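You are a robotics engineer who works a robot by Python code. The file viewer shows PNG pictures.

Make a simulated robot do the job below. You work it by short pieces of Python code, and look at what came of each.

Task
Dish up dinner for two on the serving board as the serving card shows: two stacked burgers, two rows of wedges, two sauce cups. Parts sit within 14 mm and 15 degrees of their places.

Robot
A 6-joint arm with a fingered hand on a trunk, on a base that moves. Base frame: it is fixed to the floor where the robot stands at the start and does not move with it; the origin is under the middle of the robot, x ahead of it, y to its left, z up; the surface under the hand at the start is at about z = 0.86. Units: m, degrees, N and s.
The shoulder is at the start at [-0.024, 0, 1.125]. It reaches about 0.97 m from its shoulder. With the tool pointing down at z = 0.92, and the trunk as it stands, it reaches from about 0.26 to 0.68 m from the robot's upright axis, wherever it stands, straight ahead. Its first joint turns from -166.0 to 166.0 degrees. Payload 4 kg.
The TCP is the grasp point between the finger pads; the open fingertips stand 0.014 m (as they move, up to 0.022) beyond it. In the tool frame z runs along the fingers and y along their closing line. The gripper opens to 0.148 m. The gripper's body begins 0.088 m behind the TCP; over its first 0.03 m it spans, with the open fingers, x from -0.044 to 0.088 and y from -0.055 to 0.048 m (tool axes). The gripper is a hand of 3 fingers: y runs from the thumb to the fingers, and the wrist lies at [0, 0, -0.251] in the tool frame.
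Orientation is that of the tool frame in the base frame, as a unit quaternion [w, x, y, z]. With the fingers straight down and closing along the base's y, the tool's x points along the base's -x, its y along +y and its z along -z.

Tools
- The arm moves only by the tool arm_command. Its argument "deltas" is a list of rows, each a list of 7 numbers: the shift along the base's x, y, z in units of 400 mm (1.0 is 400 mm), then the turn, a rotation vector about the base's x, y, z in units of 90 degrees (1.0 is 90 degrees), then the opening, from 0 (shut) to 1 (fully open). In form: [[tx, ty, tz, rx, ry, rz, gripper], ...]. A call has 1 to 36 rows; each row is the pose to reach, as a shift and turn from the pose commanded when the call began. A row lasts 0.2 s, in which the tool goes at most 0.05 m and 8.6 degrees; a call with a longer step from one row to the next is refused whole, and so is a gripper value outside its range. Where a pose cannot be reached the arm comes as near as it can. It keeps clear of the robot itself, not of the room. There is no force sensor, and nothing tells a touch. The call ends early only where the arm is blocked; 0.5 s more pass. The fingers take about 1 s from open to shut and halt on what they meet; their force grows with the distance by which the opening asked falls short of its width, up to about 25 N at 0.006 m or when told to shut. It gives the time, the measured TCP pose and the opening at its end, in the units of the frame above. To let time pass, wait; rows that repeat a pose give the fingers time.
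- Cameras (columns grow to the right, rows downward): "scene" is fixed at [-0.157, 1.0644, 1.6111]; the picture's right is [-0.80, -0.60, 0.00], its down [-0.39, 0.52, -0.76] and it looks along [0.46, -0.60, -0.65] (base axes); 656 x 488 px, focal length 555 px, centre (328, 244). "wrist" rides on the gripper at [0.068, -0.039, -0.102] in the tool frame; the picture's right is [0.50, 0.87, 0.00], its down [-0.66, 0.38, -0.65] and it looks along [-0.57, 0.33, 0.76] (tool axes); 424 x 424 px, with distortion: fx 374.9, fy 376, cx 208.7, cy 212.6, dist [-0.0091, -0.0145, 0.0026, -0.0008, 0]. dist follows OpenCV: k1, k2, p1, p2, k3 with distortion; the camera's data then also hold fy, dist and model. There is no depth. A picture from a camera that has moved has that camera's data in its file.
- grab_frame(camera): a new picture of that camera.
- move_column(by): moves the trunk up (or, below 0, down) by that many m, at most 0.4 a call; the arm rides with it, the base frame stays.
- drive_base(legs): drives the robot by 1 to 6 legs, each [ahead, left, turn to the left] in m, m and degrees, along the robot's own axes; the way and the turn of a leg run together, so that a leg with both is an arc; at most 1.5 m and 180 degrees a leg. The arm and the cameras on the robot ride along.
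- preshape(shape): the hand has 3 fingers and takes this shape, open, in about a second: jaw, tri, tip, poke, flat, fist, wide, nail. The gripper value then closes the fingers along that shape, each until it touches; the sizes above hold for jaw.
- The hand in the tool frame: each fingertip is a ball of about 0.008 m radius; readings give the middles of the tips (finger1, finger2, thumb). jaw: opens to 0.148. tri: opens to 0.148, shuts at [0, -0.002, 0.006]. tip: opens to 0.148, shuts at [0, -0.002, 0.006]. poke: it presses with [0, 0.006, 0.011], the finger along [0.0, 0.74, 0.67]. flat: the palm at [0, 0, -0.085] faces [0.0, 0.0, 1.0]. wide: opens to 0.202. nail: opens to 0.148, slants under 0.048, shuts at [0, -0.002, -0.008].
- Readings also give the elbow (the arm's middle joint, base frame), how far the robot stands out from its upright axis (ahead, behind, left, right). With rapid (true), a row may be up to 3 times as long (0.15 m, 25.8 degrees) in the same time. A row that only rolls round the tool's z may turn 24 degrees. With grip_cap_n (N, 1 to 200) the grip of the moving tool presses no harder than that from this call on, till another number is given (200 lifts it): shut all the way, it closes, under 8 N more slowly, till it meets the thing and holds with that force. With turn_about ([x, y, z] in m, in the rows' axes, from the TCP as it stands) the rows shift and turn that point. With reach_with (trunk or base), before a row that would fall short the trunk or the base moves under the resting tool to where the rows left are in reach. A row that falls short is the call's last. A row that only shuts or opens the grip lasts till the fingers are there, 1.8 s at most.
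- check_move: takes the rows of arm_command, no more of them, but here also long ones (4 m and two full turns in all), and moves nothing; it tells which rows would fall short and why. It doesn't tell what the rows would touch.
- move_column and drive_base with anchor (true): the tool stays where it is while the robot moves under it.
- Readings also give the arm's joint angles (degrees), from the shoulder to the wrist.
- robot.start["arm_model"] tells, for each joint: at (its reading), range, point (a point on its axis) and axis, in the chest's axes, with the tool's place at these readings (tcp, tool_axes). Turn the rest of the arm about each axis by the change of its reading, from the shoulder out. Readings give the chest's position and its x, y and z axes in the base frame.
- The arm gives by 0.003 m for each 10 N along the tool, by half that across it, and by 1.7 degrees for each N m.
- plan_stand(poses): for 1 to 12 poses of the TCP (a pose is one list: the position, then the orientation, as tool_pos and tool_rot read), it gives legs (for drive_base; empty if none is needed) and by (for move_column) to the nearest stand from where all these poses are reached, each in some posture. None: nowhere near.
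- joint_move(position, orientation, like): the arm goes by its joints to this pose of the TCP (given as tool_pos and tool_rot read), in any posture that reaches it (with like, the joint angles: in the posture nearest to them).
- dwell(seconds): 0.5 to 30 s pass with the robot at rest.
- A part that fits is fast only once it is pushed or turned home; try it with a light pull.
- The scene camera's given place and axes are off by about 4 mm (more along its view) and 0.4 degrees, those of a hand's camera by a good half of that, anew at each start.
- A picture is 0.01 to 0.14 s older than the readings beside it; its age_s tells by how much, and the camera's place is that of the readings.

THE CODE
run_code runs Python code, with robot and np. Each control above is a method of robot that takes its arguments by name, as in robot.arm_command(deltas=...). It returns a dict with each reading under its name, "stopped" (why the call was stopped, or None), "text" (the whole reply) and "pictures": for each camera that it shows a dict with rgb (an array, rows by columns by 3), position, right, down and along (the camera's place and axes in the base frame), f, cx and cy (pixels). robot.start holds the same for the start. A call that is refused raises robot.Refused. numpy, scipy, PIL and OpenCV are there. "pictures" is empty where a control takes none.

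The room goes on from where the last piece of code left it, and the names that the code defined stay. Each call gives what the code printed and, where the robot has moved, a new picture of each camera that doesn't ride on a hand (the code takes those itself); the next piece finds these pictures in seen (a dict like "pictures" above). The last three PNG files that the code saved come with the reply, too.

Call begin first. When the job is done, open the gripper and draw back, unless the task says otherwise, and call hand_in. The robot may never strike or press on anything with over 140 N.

Request:
begin()

```text
The code runs in /workdir/runs/start0.
time: 0.0
tool_pos: [0.3191, 0.1343, 1.118]
tool_rot: [-0.001, 0.0, 1.0, 0.0]
grip_width: 0.148
shape: jaw
fingertips: [[0.0719, 0.0411, 0.0068], [-0.071, 0.0411, 0.0055], [-0.0008, -0.0817, 0.0056]]
joint angles: [-23.6, -5.8, 0.0, 117.1, -3.5, 61.7, -65.0]
elbow: [0.0263, -0.0003, 1.4974]
trunk travel left (down, up): [-0.275, 0.042]
robot x, y, heading: [0.003, -0.0005, 0.0]
stands out: [0.401, 0.278, 0.342, 0.26]
chest position: [-0.054, 0.0002, 1.1303]
chest axes: [[0.9912, 0.0, -0.1322], [0.0, 1.0, 0.0], [0.1322, 0.0, 0.9912]]
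at 0 s; pictures: scene
```

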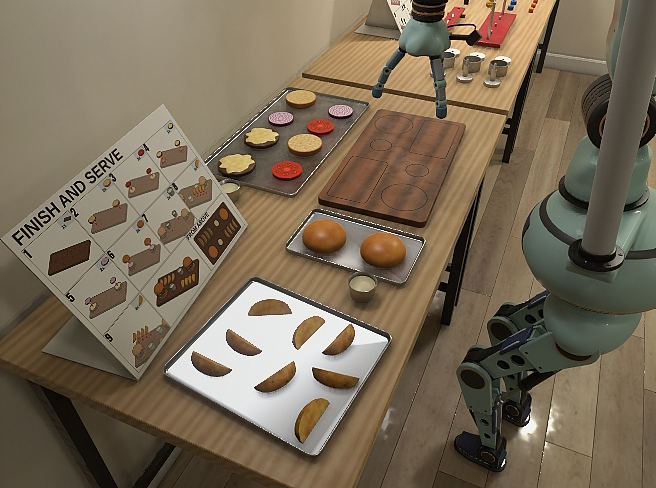

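```python
from PIL import Image
s=robot.start
for k,v in s.items():
    if k not in('pictures',): print(k, v)
print({k:{kk:(vv if kk!='rgb' else vv.shape) for kk,vv in p.items()} for k,p in s['pictures'].items()})
r=robot.grab_frame(camera='wrist')
print(r['text'])
p=r['pictures']['wrist']
print({kk:(vv if kk!='rgb' else vv.shape) for kk,vv in p.items()})
Image.fromarray(p['rgb']).resize((848,848),Image.LANCZOS).save('w.png')
im=Image.fromarray(s['pictures']['scene']['rgb'])
im.resize((1312,976),Image.LANCZOS).save('s.png')
im.crop((0,90,260,390)).resize((1040,1200),Image.LANCZOS).save('card.png')
```

```text
stopped None
text time: 0.0
tool_pos: [0.3191, 0.1343, 1.118]
tool_rot: [-0.001, 0.0, 1.0, 0.0]
grip_width: 0.148
shape: jaw
fingertips: [[0.0719, 0.0411, 0.0068], [-0.071, 0.0411, 0.0055], [-0.0008, -0.0817, 0.0056]]
joint angles: [-23.6, -5.8, 0.0, 117.1, -3.5, 61.7, -65.0]
elbow: [0.0263, -0.0003, 1.4974]
trunk travel left (down, up): [-0.275, 0.042]
robot x, y, heading: [0.003, -0.0005, 0.0]
stands out: [0.401, 0.278, 0.342, 0.26]
chest position: [-0.054, 0.0002, 1.1303]
chest axes: [[0.9912, 0.0, -0.1322], [0.0, 1.0, 0.0], [0.1322, 0.0, 0.9912]]
time 0.0
tool_pos [0.3191, 0.1343, 1.118]
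tool_rot [-0.001, 0.0, 1.0, 0.0]
grip_width 0.148
shape jaw
fingertips [[0.0719, 0.0411, 0.0068], [-0.071, 0.0411, 0.0055], [-0.0008, -0.0817, 0.0056]]
joint angles [-23.6, -5.8, 0.0, 117.1, -3.5, 61.7, -65.0]
elbow [0.0263, -0.0003, 1.4974]
trunk travel left (down, up) [-0.275, 0.042]
robot x, y, heading [0.003, -0.0005, 0.0]
stands out [0.401, 0.278, 0.342, 0.26]
chest position [-0.054, 0.0002, 1.1303]
chest axes [[0.9912, 0.0, -0.1322], [0.0, 1.0, 0.0], [0.1322, 0.0, 0.9912]]
arm_model {'at': [-23.59, -5.79, 0.0, 117.15, -3.45, 61.71, -64.96], 'range': [[-164.0, 164.0], [-84.0, 118.0], [0.0, 0.0], [2.0, 147.0], [-164.0, 164.0], [-115.0, 115.0], [-172.0, 172.0]], 'point': [[0.03, 0.0, -0.1675], [0.03, 0.0, 0.0], [0.0196, -0.0045, 0.1117], [0.0301, 0.0, 0.3763], [0.1372, 0.0468, 0.3715], [0.3377, 0.1344, 0.2859], [0.347, 0.1344, 0.2165]], 'axis': [[0.0, 0.0, -1.0], [-0.4001, 0.9165, 0.0], [0.0, 0.0, 0.0], [-0.4001, 0.9165, 0.0], [0.8535, 0.3726, -0.3642], [-0.4195, 0.906, -0.0561], [0.1323, -0.0001, -0.9912]], 'slides': [False, False, False, False, False, False, False], 'tcp': [0.3709, 0.1343, 0.0374], 'tool_axes': [[-0.9912, 0.0, -0.1323], [0.0, 1.0, -0.0001], [0.1323, -0.0001, -0.9912]]}
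{'scene': {'position': array([-0.157 ,  1.0644,  1.6111]), 'right': array([-0.7986, -0.6018,  0.    ]), 'down': array([-0.3931,  0.5217, -0.7571]), 'along': array([ 0.4557, -0.6047, -0.6533]), 'f': 555.1, 'cx': 328.0, 'cy': 244.0, 'age_s': 0.121, 'rgb': (488, 656, 3)}, 'wrist': {'position': array([0.25  , 0.0945, 1.2196]), 'right': array([-0.5001,  0.866 ,  0.0011]), 'down': array([0.6555, 0.3778, 0.6539]), 'along': array([ 0.5659,  0.3276, -0.7566]), 'f': 374.9, 'cx': 208.7, 'cy': 212.6, 'fy': 376.0, 'dist': array([-0.0091, -0.0145,  0.0026, -0.0008,  0.    ]), 'model': 'radial', 'age_s': 0.026, 'rgb': (424, 424, 3)}}
taken
{'position': array([0.25  , 0.0945, 1.2196]), 'right': array([-0.5001,  0.866 ,  0.0011]), 'down': array([0.6555, 0.3778, 0.6539]), 'along': array([ 0.5659,  0.3276, -0.7566]), 'f': 374.9, 'cx': 208.7, 'cy': 212.6, 'fy': 376.0, 'dist': array([-0.0091, -0.0145,  0.0026, -0.0008,  0.    ]), 'model': 'radial', 'age_s': 0.026, 'rgb': (424, 424, 3)}
at 0 s; pictures: w.png, s.png, card.png
```

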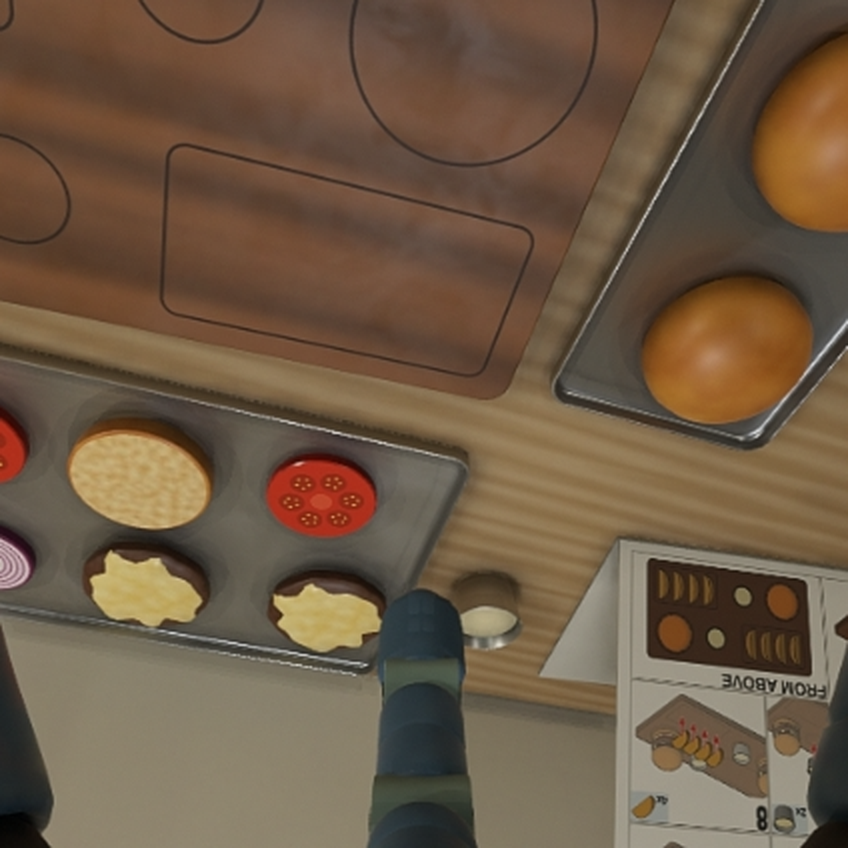

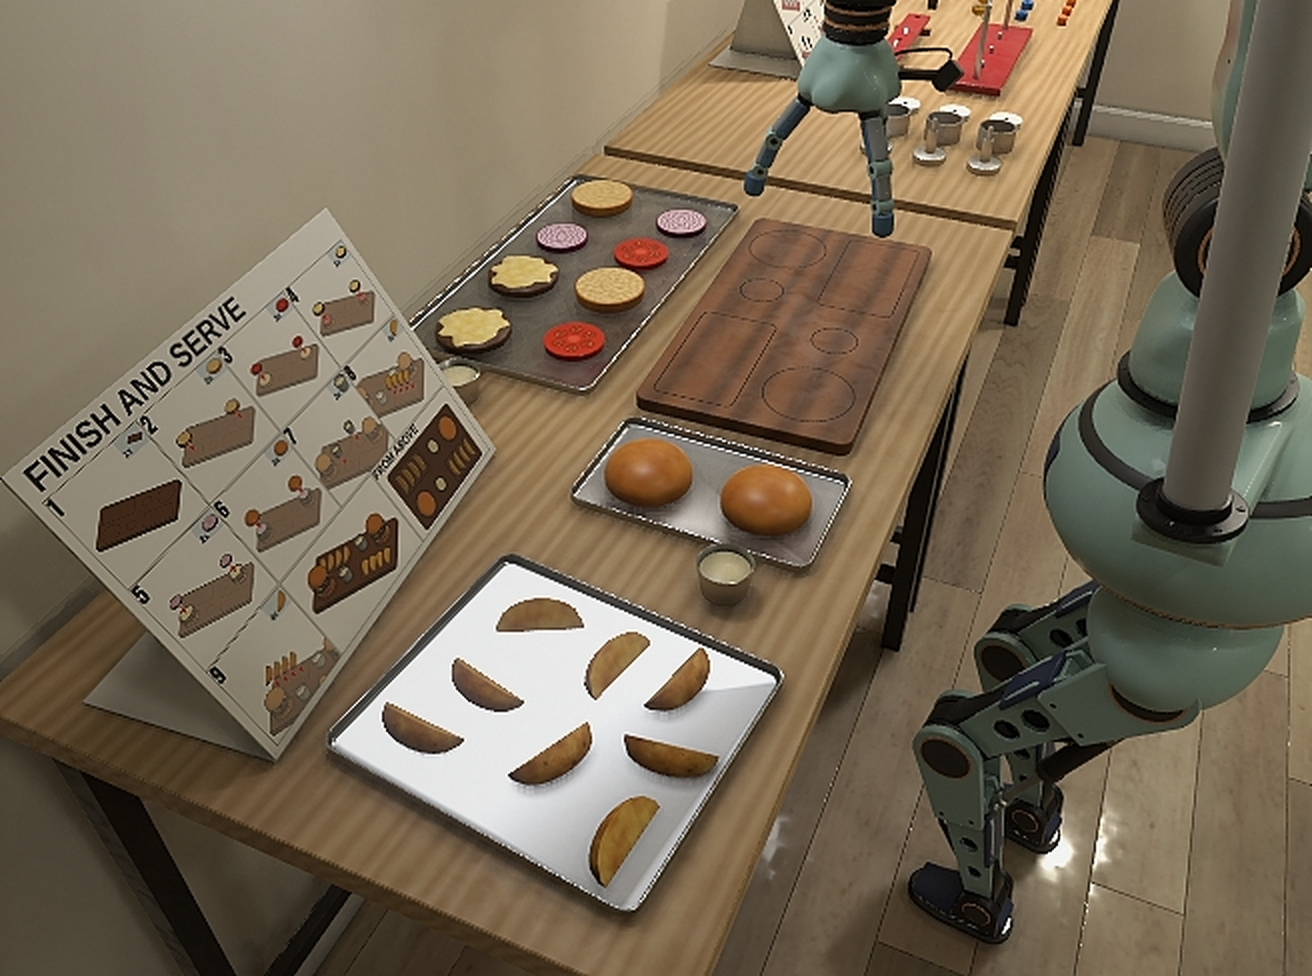

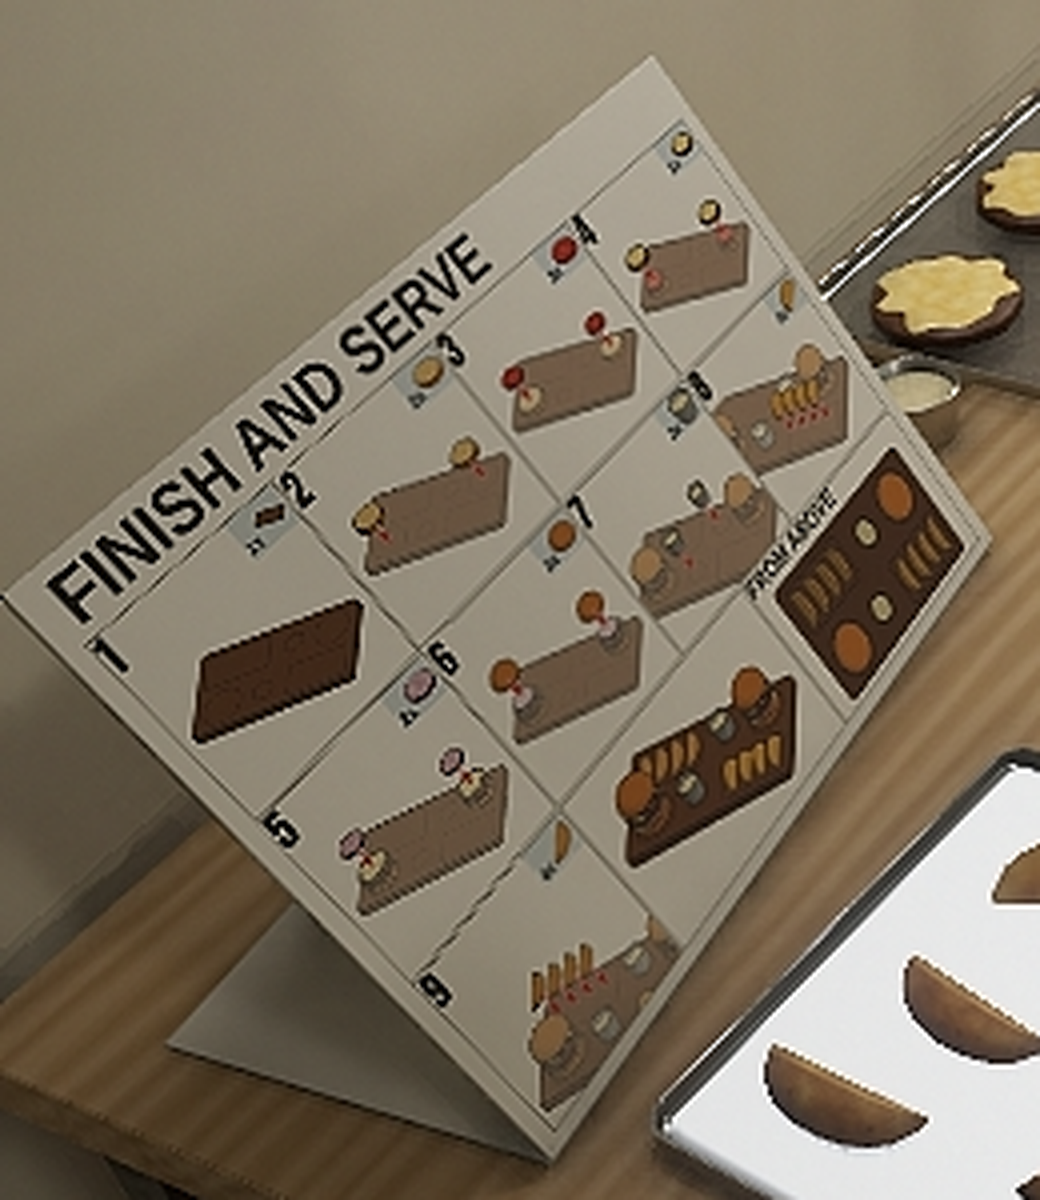

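```python
import cv2, time
from scipy.spatial.transform import Rotation as Rot, Slerp
np.set_printoptions(precision=4,suppress=True,linewidth=160)
def q2R(q): return Rot.from_quat([q[1],q[2],q[3],q[0]])
def R2q(R):
    q=R.as_quat(); return [float(q[3]),float(q[0]),float(q[1]),float(q[2])]
def Kof(p): return np.array([[p['f'],0,p['cx']],[0,p.get('fy',p['f']),p['cy']],[0,0,1.]])
def Rcam(p): return np.array([p['right'],p['down'],p['along']])
def ray(p,uv):
    uv=np.array(uv,float).reshape(-1,1,2)
    n=cv2.undistortPoints(uv,Kof(p),np.array(p.get('dist',np.zeros(5)),float)).reshape(-1,2)
    d=np.c_[n,np.ones(len(n))]@Rcam(p)
    return d
def hit(p,uv,z):
    d=ray(p,uv); o=np.array(p['position'])
    t=(z-o[2])/d[:,2]
    return (o+d*t[:,None]).squeeze()
def proj(p,P):
    P=np.array(P,float).reshape(-1,3)
    c=(P-p['position'])@Rcam(p).T
    uv,_=cv2.projectPoints(c,np.zeros(3),np.zeros(3),Kof(p),np.array(p.get('dist',np.zeros(5)),float))
    return uv.reshape(-1,2).squeeze()
def tri(obs):
    A=np.zeros((3,3));b=np.zeros(3)
    for p,uv in obs:
        d=ray(p,uv)[0]; d/=np.linalg.norm(d)
        M=np.eye(3)-np.outer(d,d); A+=M; b+=M@p['position']
    X=np.linalg.solve(A,b)
    return X,[np.round(proj(p,X)-np.array(uv),1) for p,uv in obs]
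S0=s['pictures']['scene']; W0=s['pictures']['wrist']
for n,a,b in [('tomato1',(574,339),(321,499)),('bun',(610,285),(140,478)),('boardcorner',(638,403),(506,393)),('cardcorner',(496,452),(620,540)),('cup',(459,377),(490,620)),('traycorner',(590,390),(468,458)),('circ',(808,394),(474,40))]:
    print(n,tri([(S0,np.array(a)/2),(W0,np.array(b)/2)]))
for n,uv in dict(cardL=(275,759),cardR=(496,452),bun1=(648,472),bun2=(766,498),cup2=(726,570),wt1=(510,555),wt2=(783,672),wt3=(632,911),wt4=(328,745),b1=(759,219),b2=(932,248),b3=(852,445),b4=(638,403),bunfar=(602,195),onion=(681,222),tab1=(1018,226),tab2=(705,975),tab3=(0,720),tab4=(600,155)).items():
    print(n,hit(S0,np.array(uv)/2,0.85))
```

```text
tomato1 (array([0.6003, 0.2219, 0.8725]), [array([0.4, 0.6]), array([-0.5,  1.2])])
bun (array([0.6332, 0.1105, 0.8814]), [array([0.6, 1. ]), array([-1. ,  2.1])])
boardcorner (array([0.4614, 0.2773, 0.873 ]), [array([-0., -0.]), array([-0. , -0.1])])
cardcorner (array([0.5364, 0.4291, 0.8646]), [array([-0.1, -0.1]), array([ 0.1, -0.3])])
cup (array([0.6352, 0.3796, 0.8914]), [array([0.2, 0.3]), array([-0.2,  0.5])])
traycorner (array([0.5208, 0.2882, 0.8702]), [array([0.4, 0.4]), array([-0.4,  1. ])])
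circ (array([0.3113, 0.157 , 0.8801]), [array([1.1, 0.4]), array([-0.8,  3.4])])
cardL [0.4186 0.8185 0.85  ]
cardR [0.5494 0.4169 0.85  ]
bun1 [0.3964 0.3442 0.85  ]
bun2 [0.2731 0.3039 0.85  ]
cup2 [0.2468 0.4161 0.85  ]
wt1 [0.4277 0.5264 0.85  ]
wt2 [0.1354 0.4906 0.85  ]
wt3 [0.1042 0.7469 0.85  ]
wt4 [0.3947 0.7832 0.85  ]
b1 [ 0.6154 -0.2103  0.85  ]
b2 [ 0.3748 -0.2834  0.85  ]
b3 [0.2454 0.1726 0.85  ]
b4 [0.4806 0.2527 0.85  ]
bunfar [ 0.8471 -0.1324  0.85  ]
onion [ 0.7009 -0.1343  0.85  ]
tab1 [ 0.3049 -0.4174  0.85  ]
tab2 [0.0346 0.7536 0.85  ]
tab3 [0.6359 0.933  0.85  ]
tab4 [ 0.9392 -0.2407  0.85  ]
at 0 s; pictures: none, as the robot has not moved
```

```python
BL=hit(S0,np.array((275,759))/2,0.862); BR=hit(S0,np.array((496,452))/2,0.862)
e=(BR-BL)/np.linalg.norm(BR-BL)
def hitplane(p,uv,P0,n):
    d=ray(p,uv); o=np.array(p['position']); t=((P0-o)@n)/(d@n); return (o+d*t[:,None]).squeeze()
TR=hitplane(S0,np.array((326,208))/2,BR,e); TL=hitplane(S0,np.array((1,481))/2,BL,e)
print(BL,BR,TL,TR)
up=(TR-BR)+(TL-BL); print(np.linalg.norm(up)/2); up/=np.linalg.norm(up); nrm=np.cross(e,up); print(up,nrm)
CC=(BL+BR+TL+TR)/4; print(CC)

ST={}
def upd(r):
    for k in ('tool_pos','tool_rot','grip_width','fingertips','joint angles','time','elbow','shape','robot x, y, heading','trunk travel left (down, up)'):
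        if k in r: ST[k]=r[k]
    return r
upd(s)
CMD={'p':np.array(s['tool_pos']),'R':q2R(s['tool_rot']),'g':1.0}
RD=Rot.from_matrix(np.diag([-1.,1,-1]))
def Rdown(yaw): return Rot.from_euler('z',yaw,degrees=True)*RD
def rows_to(p0,R0,g0,wps,step=0.045,astep=8.0):
    rows=[];pp,RR,gg=p0,R0,g0
    for (p,R,g) in wps:
        p=np.array(p,float)
        dv=(R*RR.inv()).as_rotvec()
        n=max(1,int(np.ceil(max(np.linalg.norm(p-pp)/step,np.degrees(np.linalg.norm(dv))/astep)-1e-9)))
        for i in range(1,n+1):
            t=i/n; pi=pp+(p-pp)*t; Ri=Rot.from_rotvec(dv*t)*RR
            rows.append((pi,Ri,gg+(g-gg)*t))
        pp,RR,gg=p,R,g
    return rows
def enc(p0,R0,rows):
    return [[float(x) for x in np.r_[(p-p0)/0.4,np.degrees((R*R0.inv()).as_rotvec())/90,min(1,max(0,g))]] for p,R,g in rows]
def brief(r):
    print('t=%.1f pos'%r['time'],r['tool_pos'],'rot',r['tool_rot'],'w',r['grip_width'],'j',r['joint angles'],'stop',r['stopped'])
CAM_T=np.array([0.068,-0.039,-0.102])
_R=q2R(s['tool_rot']); 
CAM_T=_R.inv().apply(W0['position']-np.array(s['tool_pos'])); CAM_R=(_R.inv().as_matrix()@Rcam(W0).T)
print(CAM_T,CAM_R)
def tool_for_cam(cpos,target,downhint):
    a=np.array(target)-np.array(cpos); a/=np.linalg.norm(a)
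    d=np.array(downhint,float); d-=a*(d@a); d/=np.linalg.norm(d); r=np.cross(d,a)
    R=Rot.from_matrix(np.c_[r,d,a]@CAM_R.T)
    return np.array(cpos)-R.apply(CAM_T),R
for dist in (0.35,0.45):
    p,R=tool_for_cam(CC+nrm*dist,CC,up)
    print(p,R.as_matrix())
    print(robot.check_move(deltas=enc(CMD['p'],CMD['R'],[(p,R,1)]))['text'])
```

```text
[0.4095 0.8223 0.862 ] [0.5382 0.4271 0.862 ] [0.5565 0.8702 1.1132] [0.6821 0.474  1.1214]
0.297605657752184
[0.4887 0.1592 0.8578] [-0.8156 -0.2657  0.514 ]
[0.5466 0.6484 0.9896]
[ 0.0693 -0.0398 -0.1015] [[ 0.5001 -0.6542 -0.5674]
 [ 0.866   0.3778  0.3276]
 [-0.0001 -0.6552  0.7555]]
[0.3634 0.5886 1.098 ] [[-0.9374  0.1836  0.296 ]
 [ 0.2206  0.9706  0.0964]
 [-0.2696  0.1557 -0.9503]]
every row is in reach
fingertips at the last pose, as now bent (base frame): [[0.306, 0.645, 1.079], [0.439, 0.613, 1.117], [0.349, 0.51, 1.079]]
[0.2819 0.562  1.1494] [[-0.9374  0.1836  0.296 ]
 [ 0.2206  0.9706  0.0964]
 [-0.2696  0.1557 -0.9503]]
would fall short: row 1 (row 1: the arm would meet the robot's body; short by 0.182 m and 9.0 degrees; another posture of the arm reaches the last pose; with reach_with the robot looks for a place from which the rows are in reach)
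fingertips at the last pose, as now bent (base frame): [[0.224, 0.618, 1.13], [0.357, 0.587, 1.169], [0.268, 0.483, 1.13]]
at 0 s; pictures: scene
```

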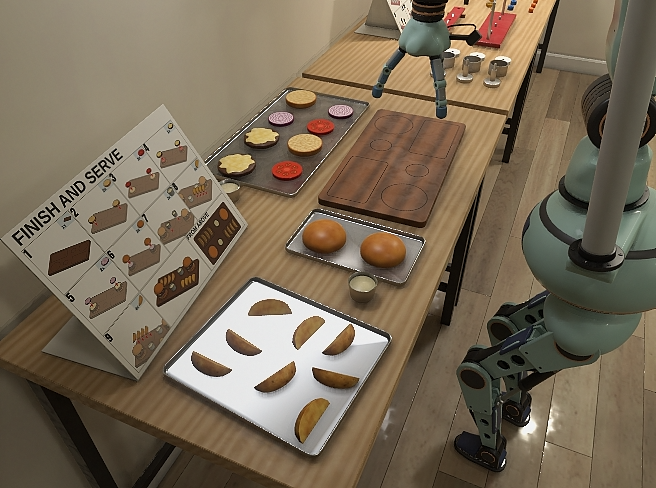

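```python
def sync(r):
    upd(r); CMD['p']=np.array(r['tool_pos']); CMD['R']=q2R(r['tool_rot'])
def run_rows(rows,quiet=False,**kw):
    r=None
    for i in range(0,len(rows),36):
        ch=rows[i:i+36]
        r=robot.arm_command(deltas=enc(CMD['p'],CMD['R'],ch),**kw); upd(r)
        CMD['p'],CMD['R'],CMD['g']=ch[-1][0].copy(),ch[-1][1],ch[-1][2]
        err=np.linalg.norm(np.array(r['tool_pos'])-CMD['p']); aerr=np.degrees((q2R(r['tool_rot'])*CMD['R'].inv()).magnitude())
        if r['stopped'] or err>0.008 or aerr>3:
            print('!!',r['text']); print('cmd',CMD['p'],err,aerr); sync(r); raise RuntimeError('short')
    if not quiet: brief(r)
    return r
def go(p=None,R=None,g=None,step=0.045,astep=8.0,quiet=False,hold=0,**kw):
    p=CMD['p'] if p is None else np.array(p,float); R=CMD['R'] if R is None else R; g=CMD['g'] if g is None else g
    rows=rows_to(CMD['p'],CMD['R'],CMD['g'],[(p,R,g)],step,astep)
    rows+= [rows[-1]]*hold
    return run_rows(rows,quiet,**kw)
def chk(wps):
    t=robot.check_move(deltas=enc(CMD['p'],CMD['R'],[(np.array(w[0],float),w[1],CMD['g']) for w in wps]))['text']; return t.split('\n')[0]
def wrist(name=None,rot=True,sc=2):
    p=robot.grab_frame(camera='wrist')['pictures']['wrist']
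    if name:
        im=Image.fromarray(p['rgb']).resize((424*sc,424*sc),Image.LANCZOS)
        if rot: im=im.rotate(180)
        im.save(name)
    return p
p,R=tool_for_cam(CC+nrm*0.35+up*0.02,CC+up*0.02,up)
print(chk([(p,R)]))
go(p,R)
C1=wrist('c1.png',sc=3)
```

```text
every row is in reach
t=2.7 pos [0.375, 0.5902, 1.1165] rot [0.144, 0.104, 0.982, 0.063] w 0.148 j [-62.8, 45.2, 0.0, 45.7, -20.1, 73.3, -12.3] stop None
at 3 s; pictures: scene, c1.png
```

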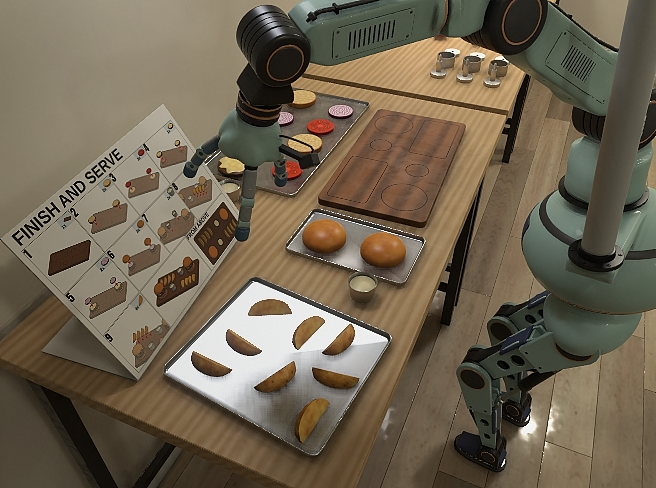

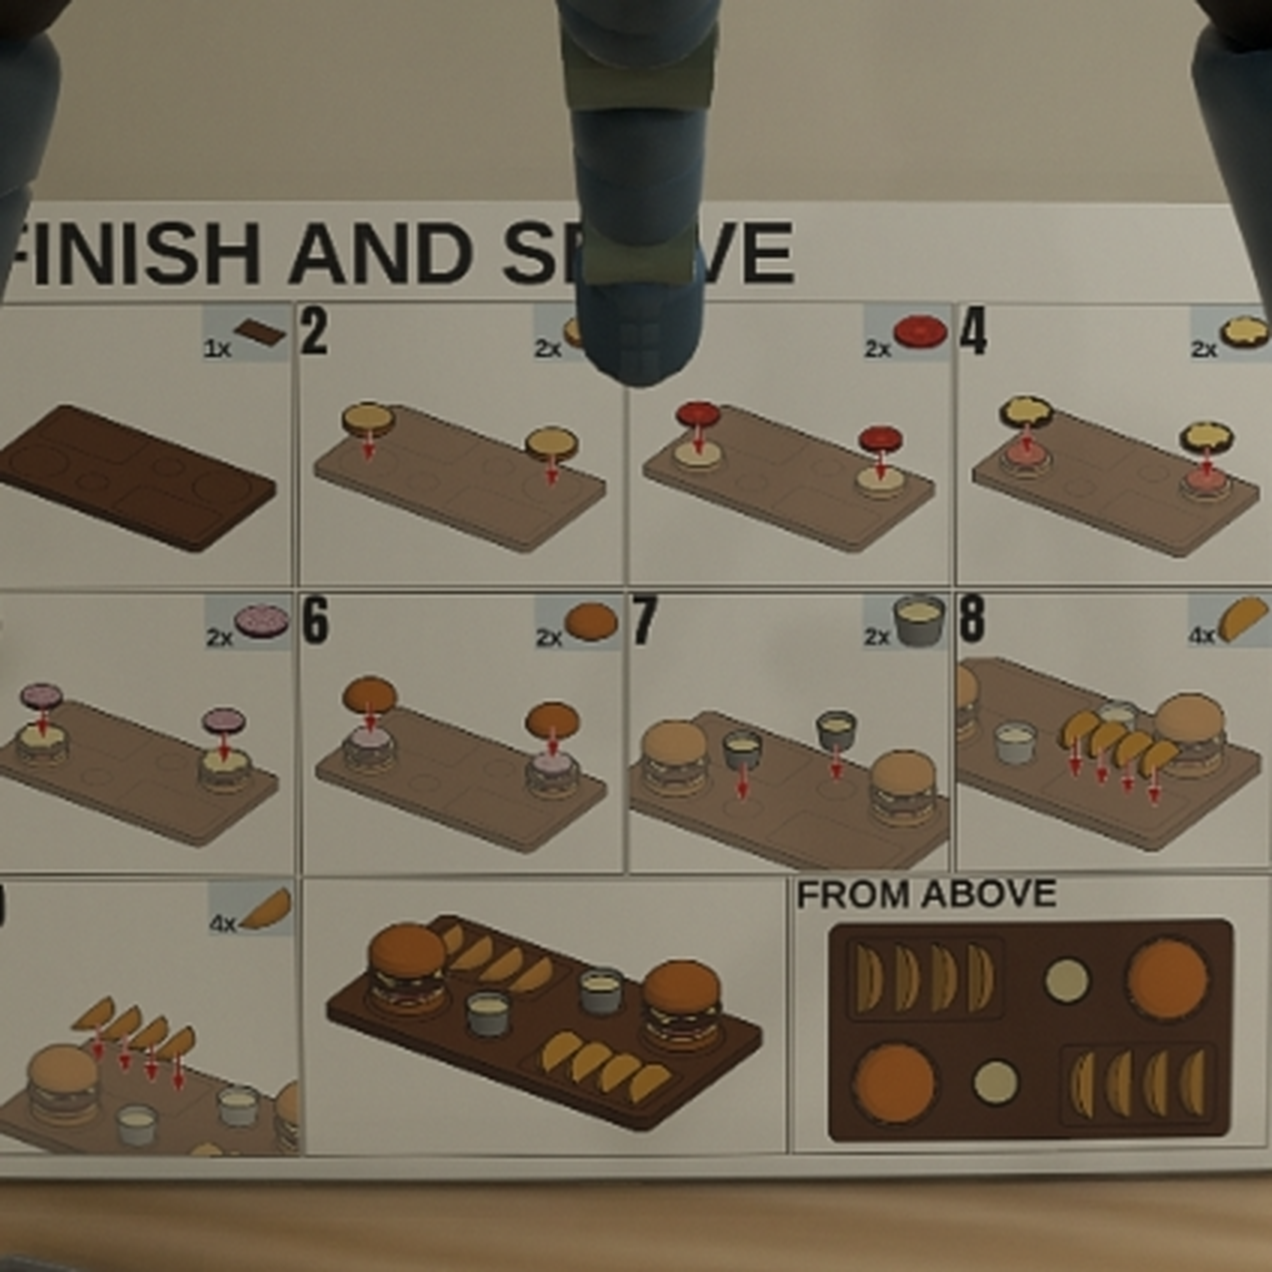

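```python
def un(uv,sc=3): return 423-(np.array(uv,float)+0.5)/sc+0.5
pa=hitplane(C1,un((1030,1030)),CC,nrm); pb=hitplane(C1,un((540,1020)),CC,nrm)
print(pa,pb)
print(tri([(C1,un((1232,922))),(S0,np.array((893/4,90+447/4)))]))
print(tri([(C1,un((830,1140))),(S0,np.array((853/4,90+700/4)))]))
X=tri([(C1,un((830,1140))),(S0,np.array((853/4,90+700/4)))])[0]; print((X-CC)@nrm)
tg=pa+up*0.04
p,R=tool_for_cam(tg+nrm*0.235,tg,up)
print(p,chk([(p,R)]))
tips=np.array(ST['fingertips']); T=p+R.apply(tips); print(T,(T-CC)@nrm)
```

```text
[0.5339 0.5159 0.9011] [0.4884 0.6622 0.9045]
(array([0.5639, 0.4628, 0.9356]), [array([-0.1,  0.6]), array([0.1, 0.2])])
(array([0.4932, 0.5699, 0.8788]), [array([0. , 0.4]), array([0.1, 0.1])])
0.0074345891656608775
[0.4641 0.493  0.9846] every row is in reach
[[0.4063 0.5494 0.9652]
 [0.5398 0.5177 1.0049]
 [0.4515 0.414  0.9668]] [0.1282 0.0481 0.1281]
at 3 s; pictures: scene
```

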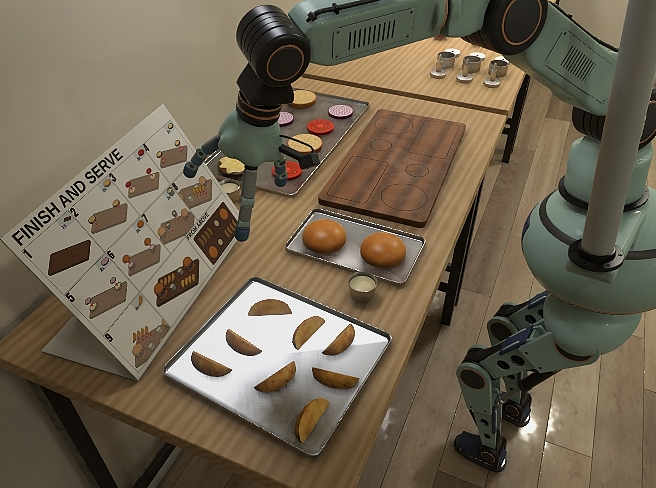

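```python
go(p,R)
C2=wrist('c2.png',sc=3)
tg=pb+up*0.04
p,R=tool_for_cam(tg+nrm*0.235,tg,up)
print(chk([(p,R)]))
go(p,R)
C3=wrist('c3.png',sc=3)
tg=pb+up*0.04+(pa-pb)*1.15+up*0.085
p,R=tool_for_cam(tg+nrm*0.235,tg,up)
print(chk([(p,R)]))
go(p,R)
C4=wrist('c4.png',sc=3)
```

```text
t=4.2 pos [0.4651, 0.4895, 0.9842] rot [0.144, 0.103, 0.982, 0.065] w 0.148 j [-49.4, 42.3, 0.0, 70.9, -20.1, 47.6, -17.9] stop None
every row is in reach
t=5.8 pos [0.4198, 0.6389, 0.9855] rot [0.144, 0.103, 0.982, 0.065] w 0.148 j [-60.0, 72.5, 0.0, 11.8, -18.7, 78.3, -17.3] stop None
every row is in reach
t=7.5 pos [0.5139, 0.4832, 1.0577] rot [0.144, 0.103, 0.982, 0.066] w 0.148 j [-46.2, 43.7, 0.0, 54.8, -15.5, 60.5, -27.0] stop None
at 8 s; pictures: scene, c2.png, c3.png, c4.png
```

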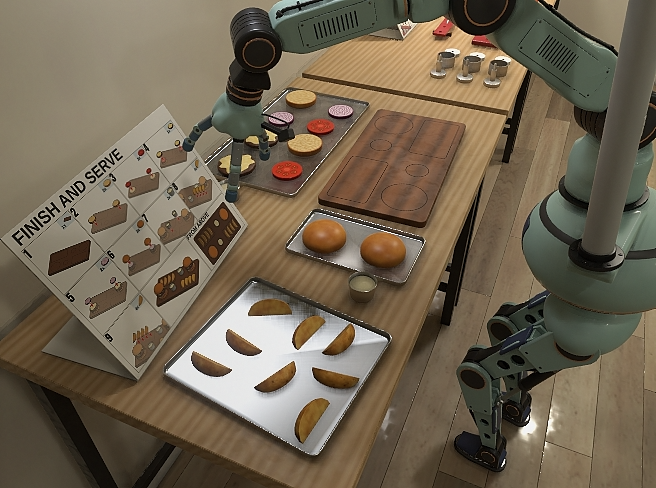

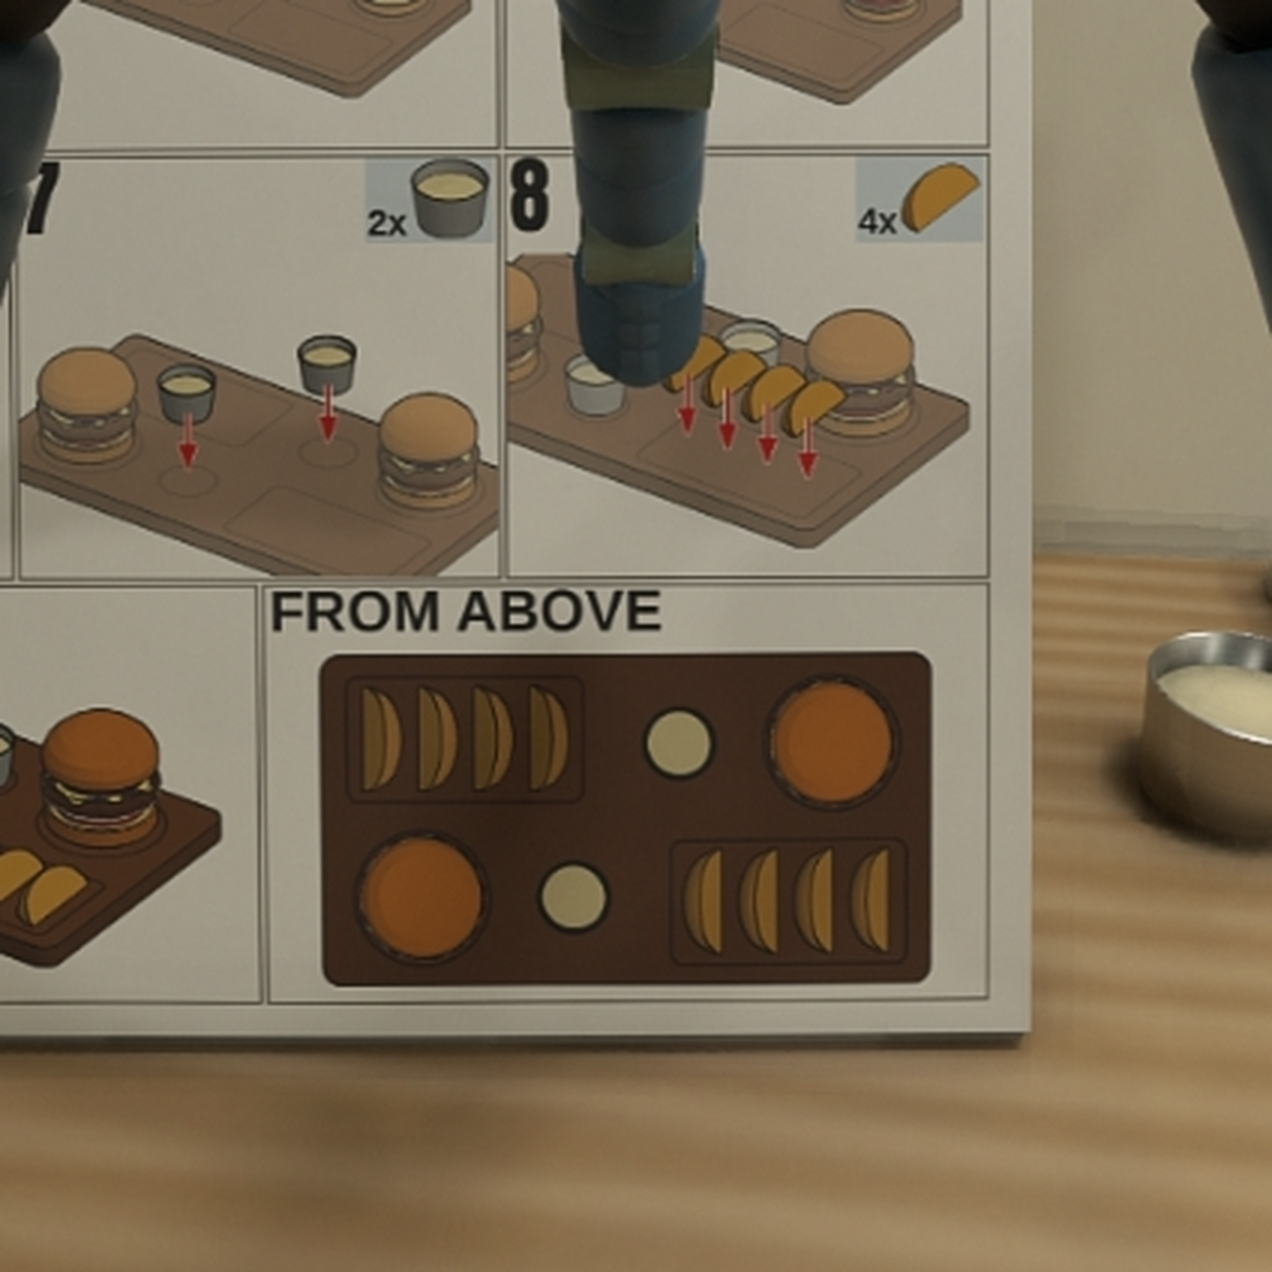

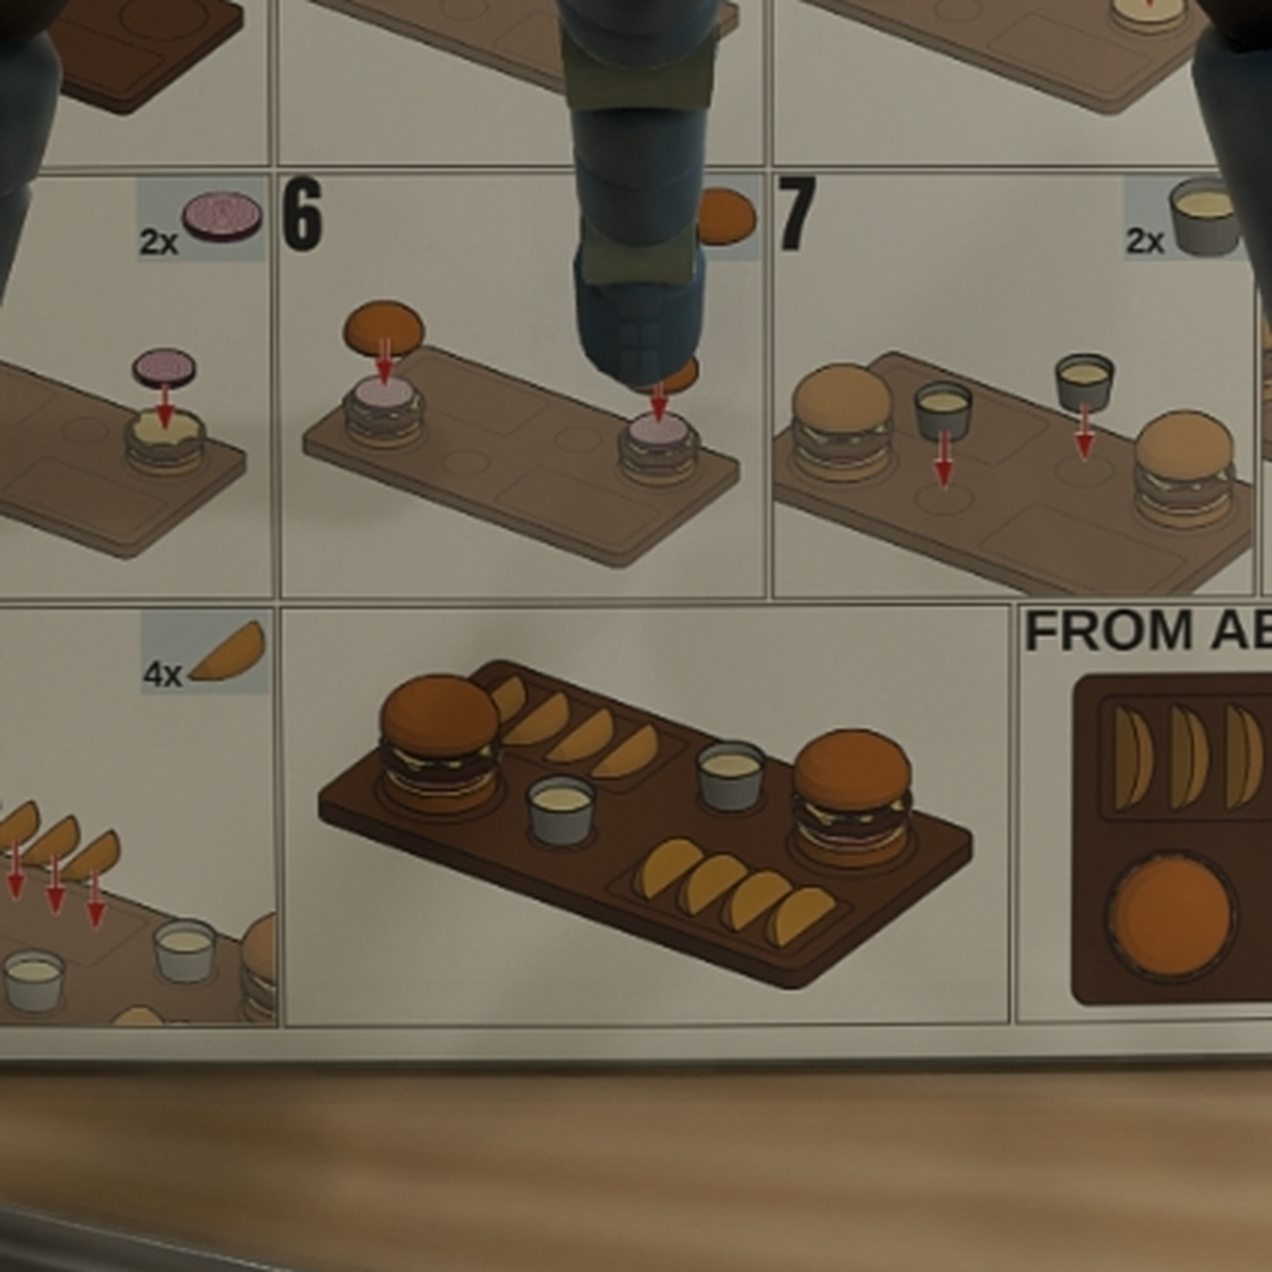

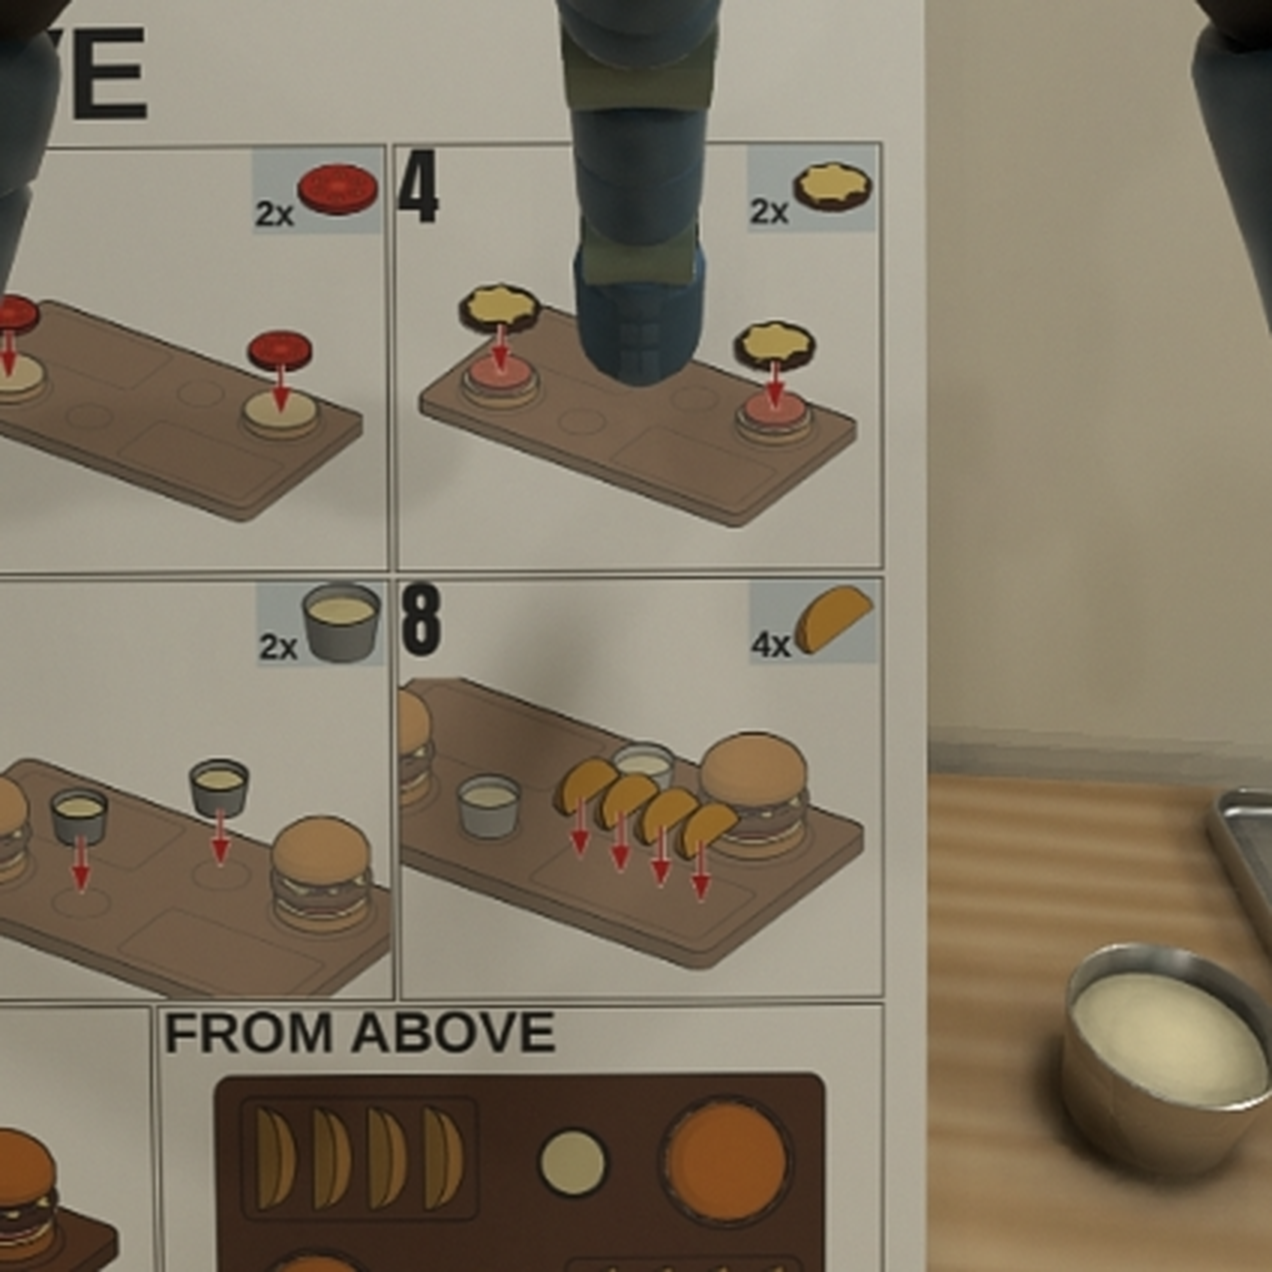

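```python
TH=np.radians(16)
U=np.array([np.cos(TH),np.sin(TH),0]); V=np.array([-np.sin(TH),np.cos(TH),0]); Z=np.array([0,0,1.])
def uvz(u,v,z): return U*u+V*v+Z*z
def touv(P): P=np.array(P); return np.array([P@U,P@V,P[2]])
go([0.38,0.42,1.12],Rdown(-14))
def viewpose(tg,dist,tilt,az=16):
    a=np.radians(az); f=np.array([np.cos(a),np.sin(a),0]); t=np.radians(tilt)
    al=f*np.sin(t)-Z*np.cos(t)
    return tool_for_cam(np.array(tg)-al*dist,tg,f)
for nm,tg,dist,tilt in [('board',(0.45,0.0,0.87),0.42,20),('boardL',(0.42,0.15,0.87),0.36,15),('boardR',(0.48,-0.12,0.87),0.36,15),('tray1',(0.68,0.2,0.87),0.36,35),('tray2',(0.76,-0.02,0.87),0.36,38),('buns',(0.38,0.36,0.87),0.36,15),('wedges',(0.30,0.65,0.87),0.4,25)]:
    p,R=viewpose(tg,dist,tilt); print(nm,p,chk([(p,R)]))
for P in [(0.82,-0.11,0.87),(0.73,0.26,0.87),(0.16,0.72,0.87),(0.35,0.73,0.87)]:
    print(P,chk([(P,Rdown(0))]))
    print(robot.plan_stand(poses=[list(P)+R2q(Rdown(0))])['text'])
```

```text
t=8.8 pos [0.3777, 0.4162, 1.1196] rot [0.002, 0.121, 0.993, 0.003] w 0.148 j [-48.6, 27.3, 0.0, 72.2, -5.9, 75.2, -26.2] stop None
board [ 0.3489 -0.0292  1.1414] every row is in reach
boardL [0.3569 0.1317 1.0915] every row is in reach
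boardR [ 0.4169 -0.1383  1.0915] every row is in reach
tray1 [0.5479 0.1619 1.0557] every row is in reach
tray2 [ 0.6187 -0.0607  1.0483] every row is in reach
buns [0.3169 0.3417 1.0915] every row is in reach
wedges [0.1846 0.6167 1.113 ] every row is in reach
(0.82, -0.11, 0.87) would fall short: row 1 (row 1: the arm is stretched; short by 0.207 m and 4.0 degrees; no clear posture reaches the last pose from here; it does with the base 0.2 m ahead and 0.0 to the left; with reach_with the robot looks for a place from which the rows are in reach)
legs: [[0.3, 0.0, 0.0], [0.0, 0.0, 30.0]]
by: -0.2
(0.73, 0.26, 0.87) would fall short: row 1 (row 1: the arm is stretched; short by 0.126 m and 4.0 degrees; no clear posture reaches the last pose from here; it does with the base 0.2 m ahead and 0.0 to the left; with reach_with the robot looks for a place from which the rows are in reach)
legs: [[0.225, 0.15, 0.0], [0.0, 0.0, 15.0]]
by: -0.2
(0.16, 0.72, 0.87) would fall short: row 1 (row 1: the arm is stretched; short by 0.034 m and 1.0 degrees; no clear posture reaches the last pose from here; it does with the base 0.071 m ahead and 0.071 to the left; it does with the tool turned by [30.0, 0.0, 0.0] degrees about the base axes; with reach_with the robot looks for a place from which the rows are in reach)
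legs: [[0.075, 0.15, 0.0]]
by: 0.0
(0.35, 0.73, 0.87) would fall short: row 1 (row 1: the arm is stretched; short by 0.15 m and 6.0 degrees; no clear posture reaches the last pose from here; it does with the base 0.141 m ahead and 0.141 to the left; with reach_with the robot looks for a place from which the rows are in reach)
legs: [[0.0, 0.3, 0.0]]
by: 0.0
at 9 s; pictures: scene
```

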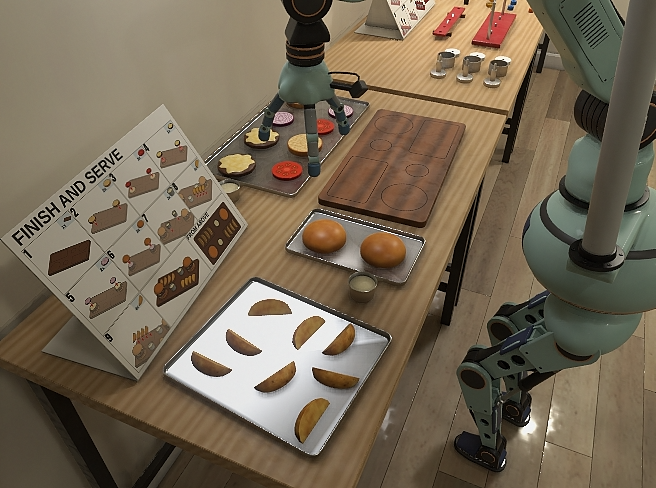

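```python
VW={}
for nm,tg,dist,tilt in [('buns',(0.38,0.36,0.87),0.36,15),('boardL',(0.44,0.15,0.87),0.36,15),('board',(0.49,0.0,0.87),0.46,20),('boardR',(0.51,-0.10,0.87),0.36,15),('tray2',(0.78,-0.02,0.87),0.36,38),('tray1',(0.70,0.2,0.87),0.36,35)]:
    p,R=viewpose(tg,dist,tilt); c=chk([(p,R)])
    if 'every' not in c: print(nm,c); continue
    go(p,R,hold=1); VW[nm]=wrist()
def sheet(ps,name,sc=1.5,cols=3,rot=True):
    n=len(ps); w=int(424*sc); rows=(n+cols-1)//cols
    S=Image.new('RGB',(w*min(cols,n),w*rows))
    for i,p in enumerate(ps):
        im=Image.fromarray(p['rgb'] if isinstance(p,dict) else p).resize((w,w),Image.LANCZOS)
        S.paste(im.rotate(180) if rot else im,((i%cols)*w,(i//cols)*w))
    S.save(name)
sheet(list(VW.values())[:4],'a.png',cols=2)
sheet(list(VW.values())[4:],'b.png',sc=2,cols=2)
```

```text
t=9.9 pos [0.3177, 0.3364, 1.0886] rot [-0.205, 0.119, 0.968, -0.085] w 0.148 j [-41.4, 28.9, 0.0, 77.6, 6.1, 91.0, -35.0] stop None
t=11.5 pos [0.377, 0.1257, 1.0899] rot [-0.205, 0.119, 0.968, -0.086] w 0.148 j [-18.0, 20.0, 0.0, 90.1, -1.2, 88.4, -57.3] stop None
t=13.1 pos [0.3745, -0.0341, 1.1787] rot [-0.167, 0.118, 0.976, -0.07] w 0.148 j [1.3, 8.9, 0.0, 89.8, -5.9, 93.7, -76.9] stop None
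t=14.4 pos [0.4471, -0.12, 1.0931] rot [-0.204, 0.119, 0.968, -0.088] w 0.148 j [9.3, 27.8, 0.0, 76.0, -9.5, 92.1, -83.8] stop None
t=16.1 pos [0.6355, -0.0619, 1.0498] rot [-0.025, 0.12, 0.992, -0.011] w 0.148 j [5.1, 47.3, 0.0, 43.0, -0.6, 84.9, -81.1] stop None
t=17.8 pos [0.5715, 0.1582, 1.0541] rot [-0.046, 0.121, 0.991, -0.02] w 0.148 j [-15.7, 39.2, 0.0, 58.4, -2.2, 80.9, -59.8] stop None
at 18 s; pictures: scene, a.png, b.png
```

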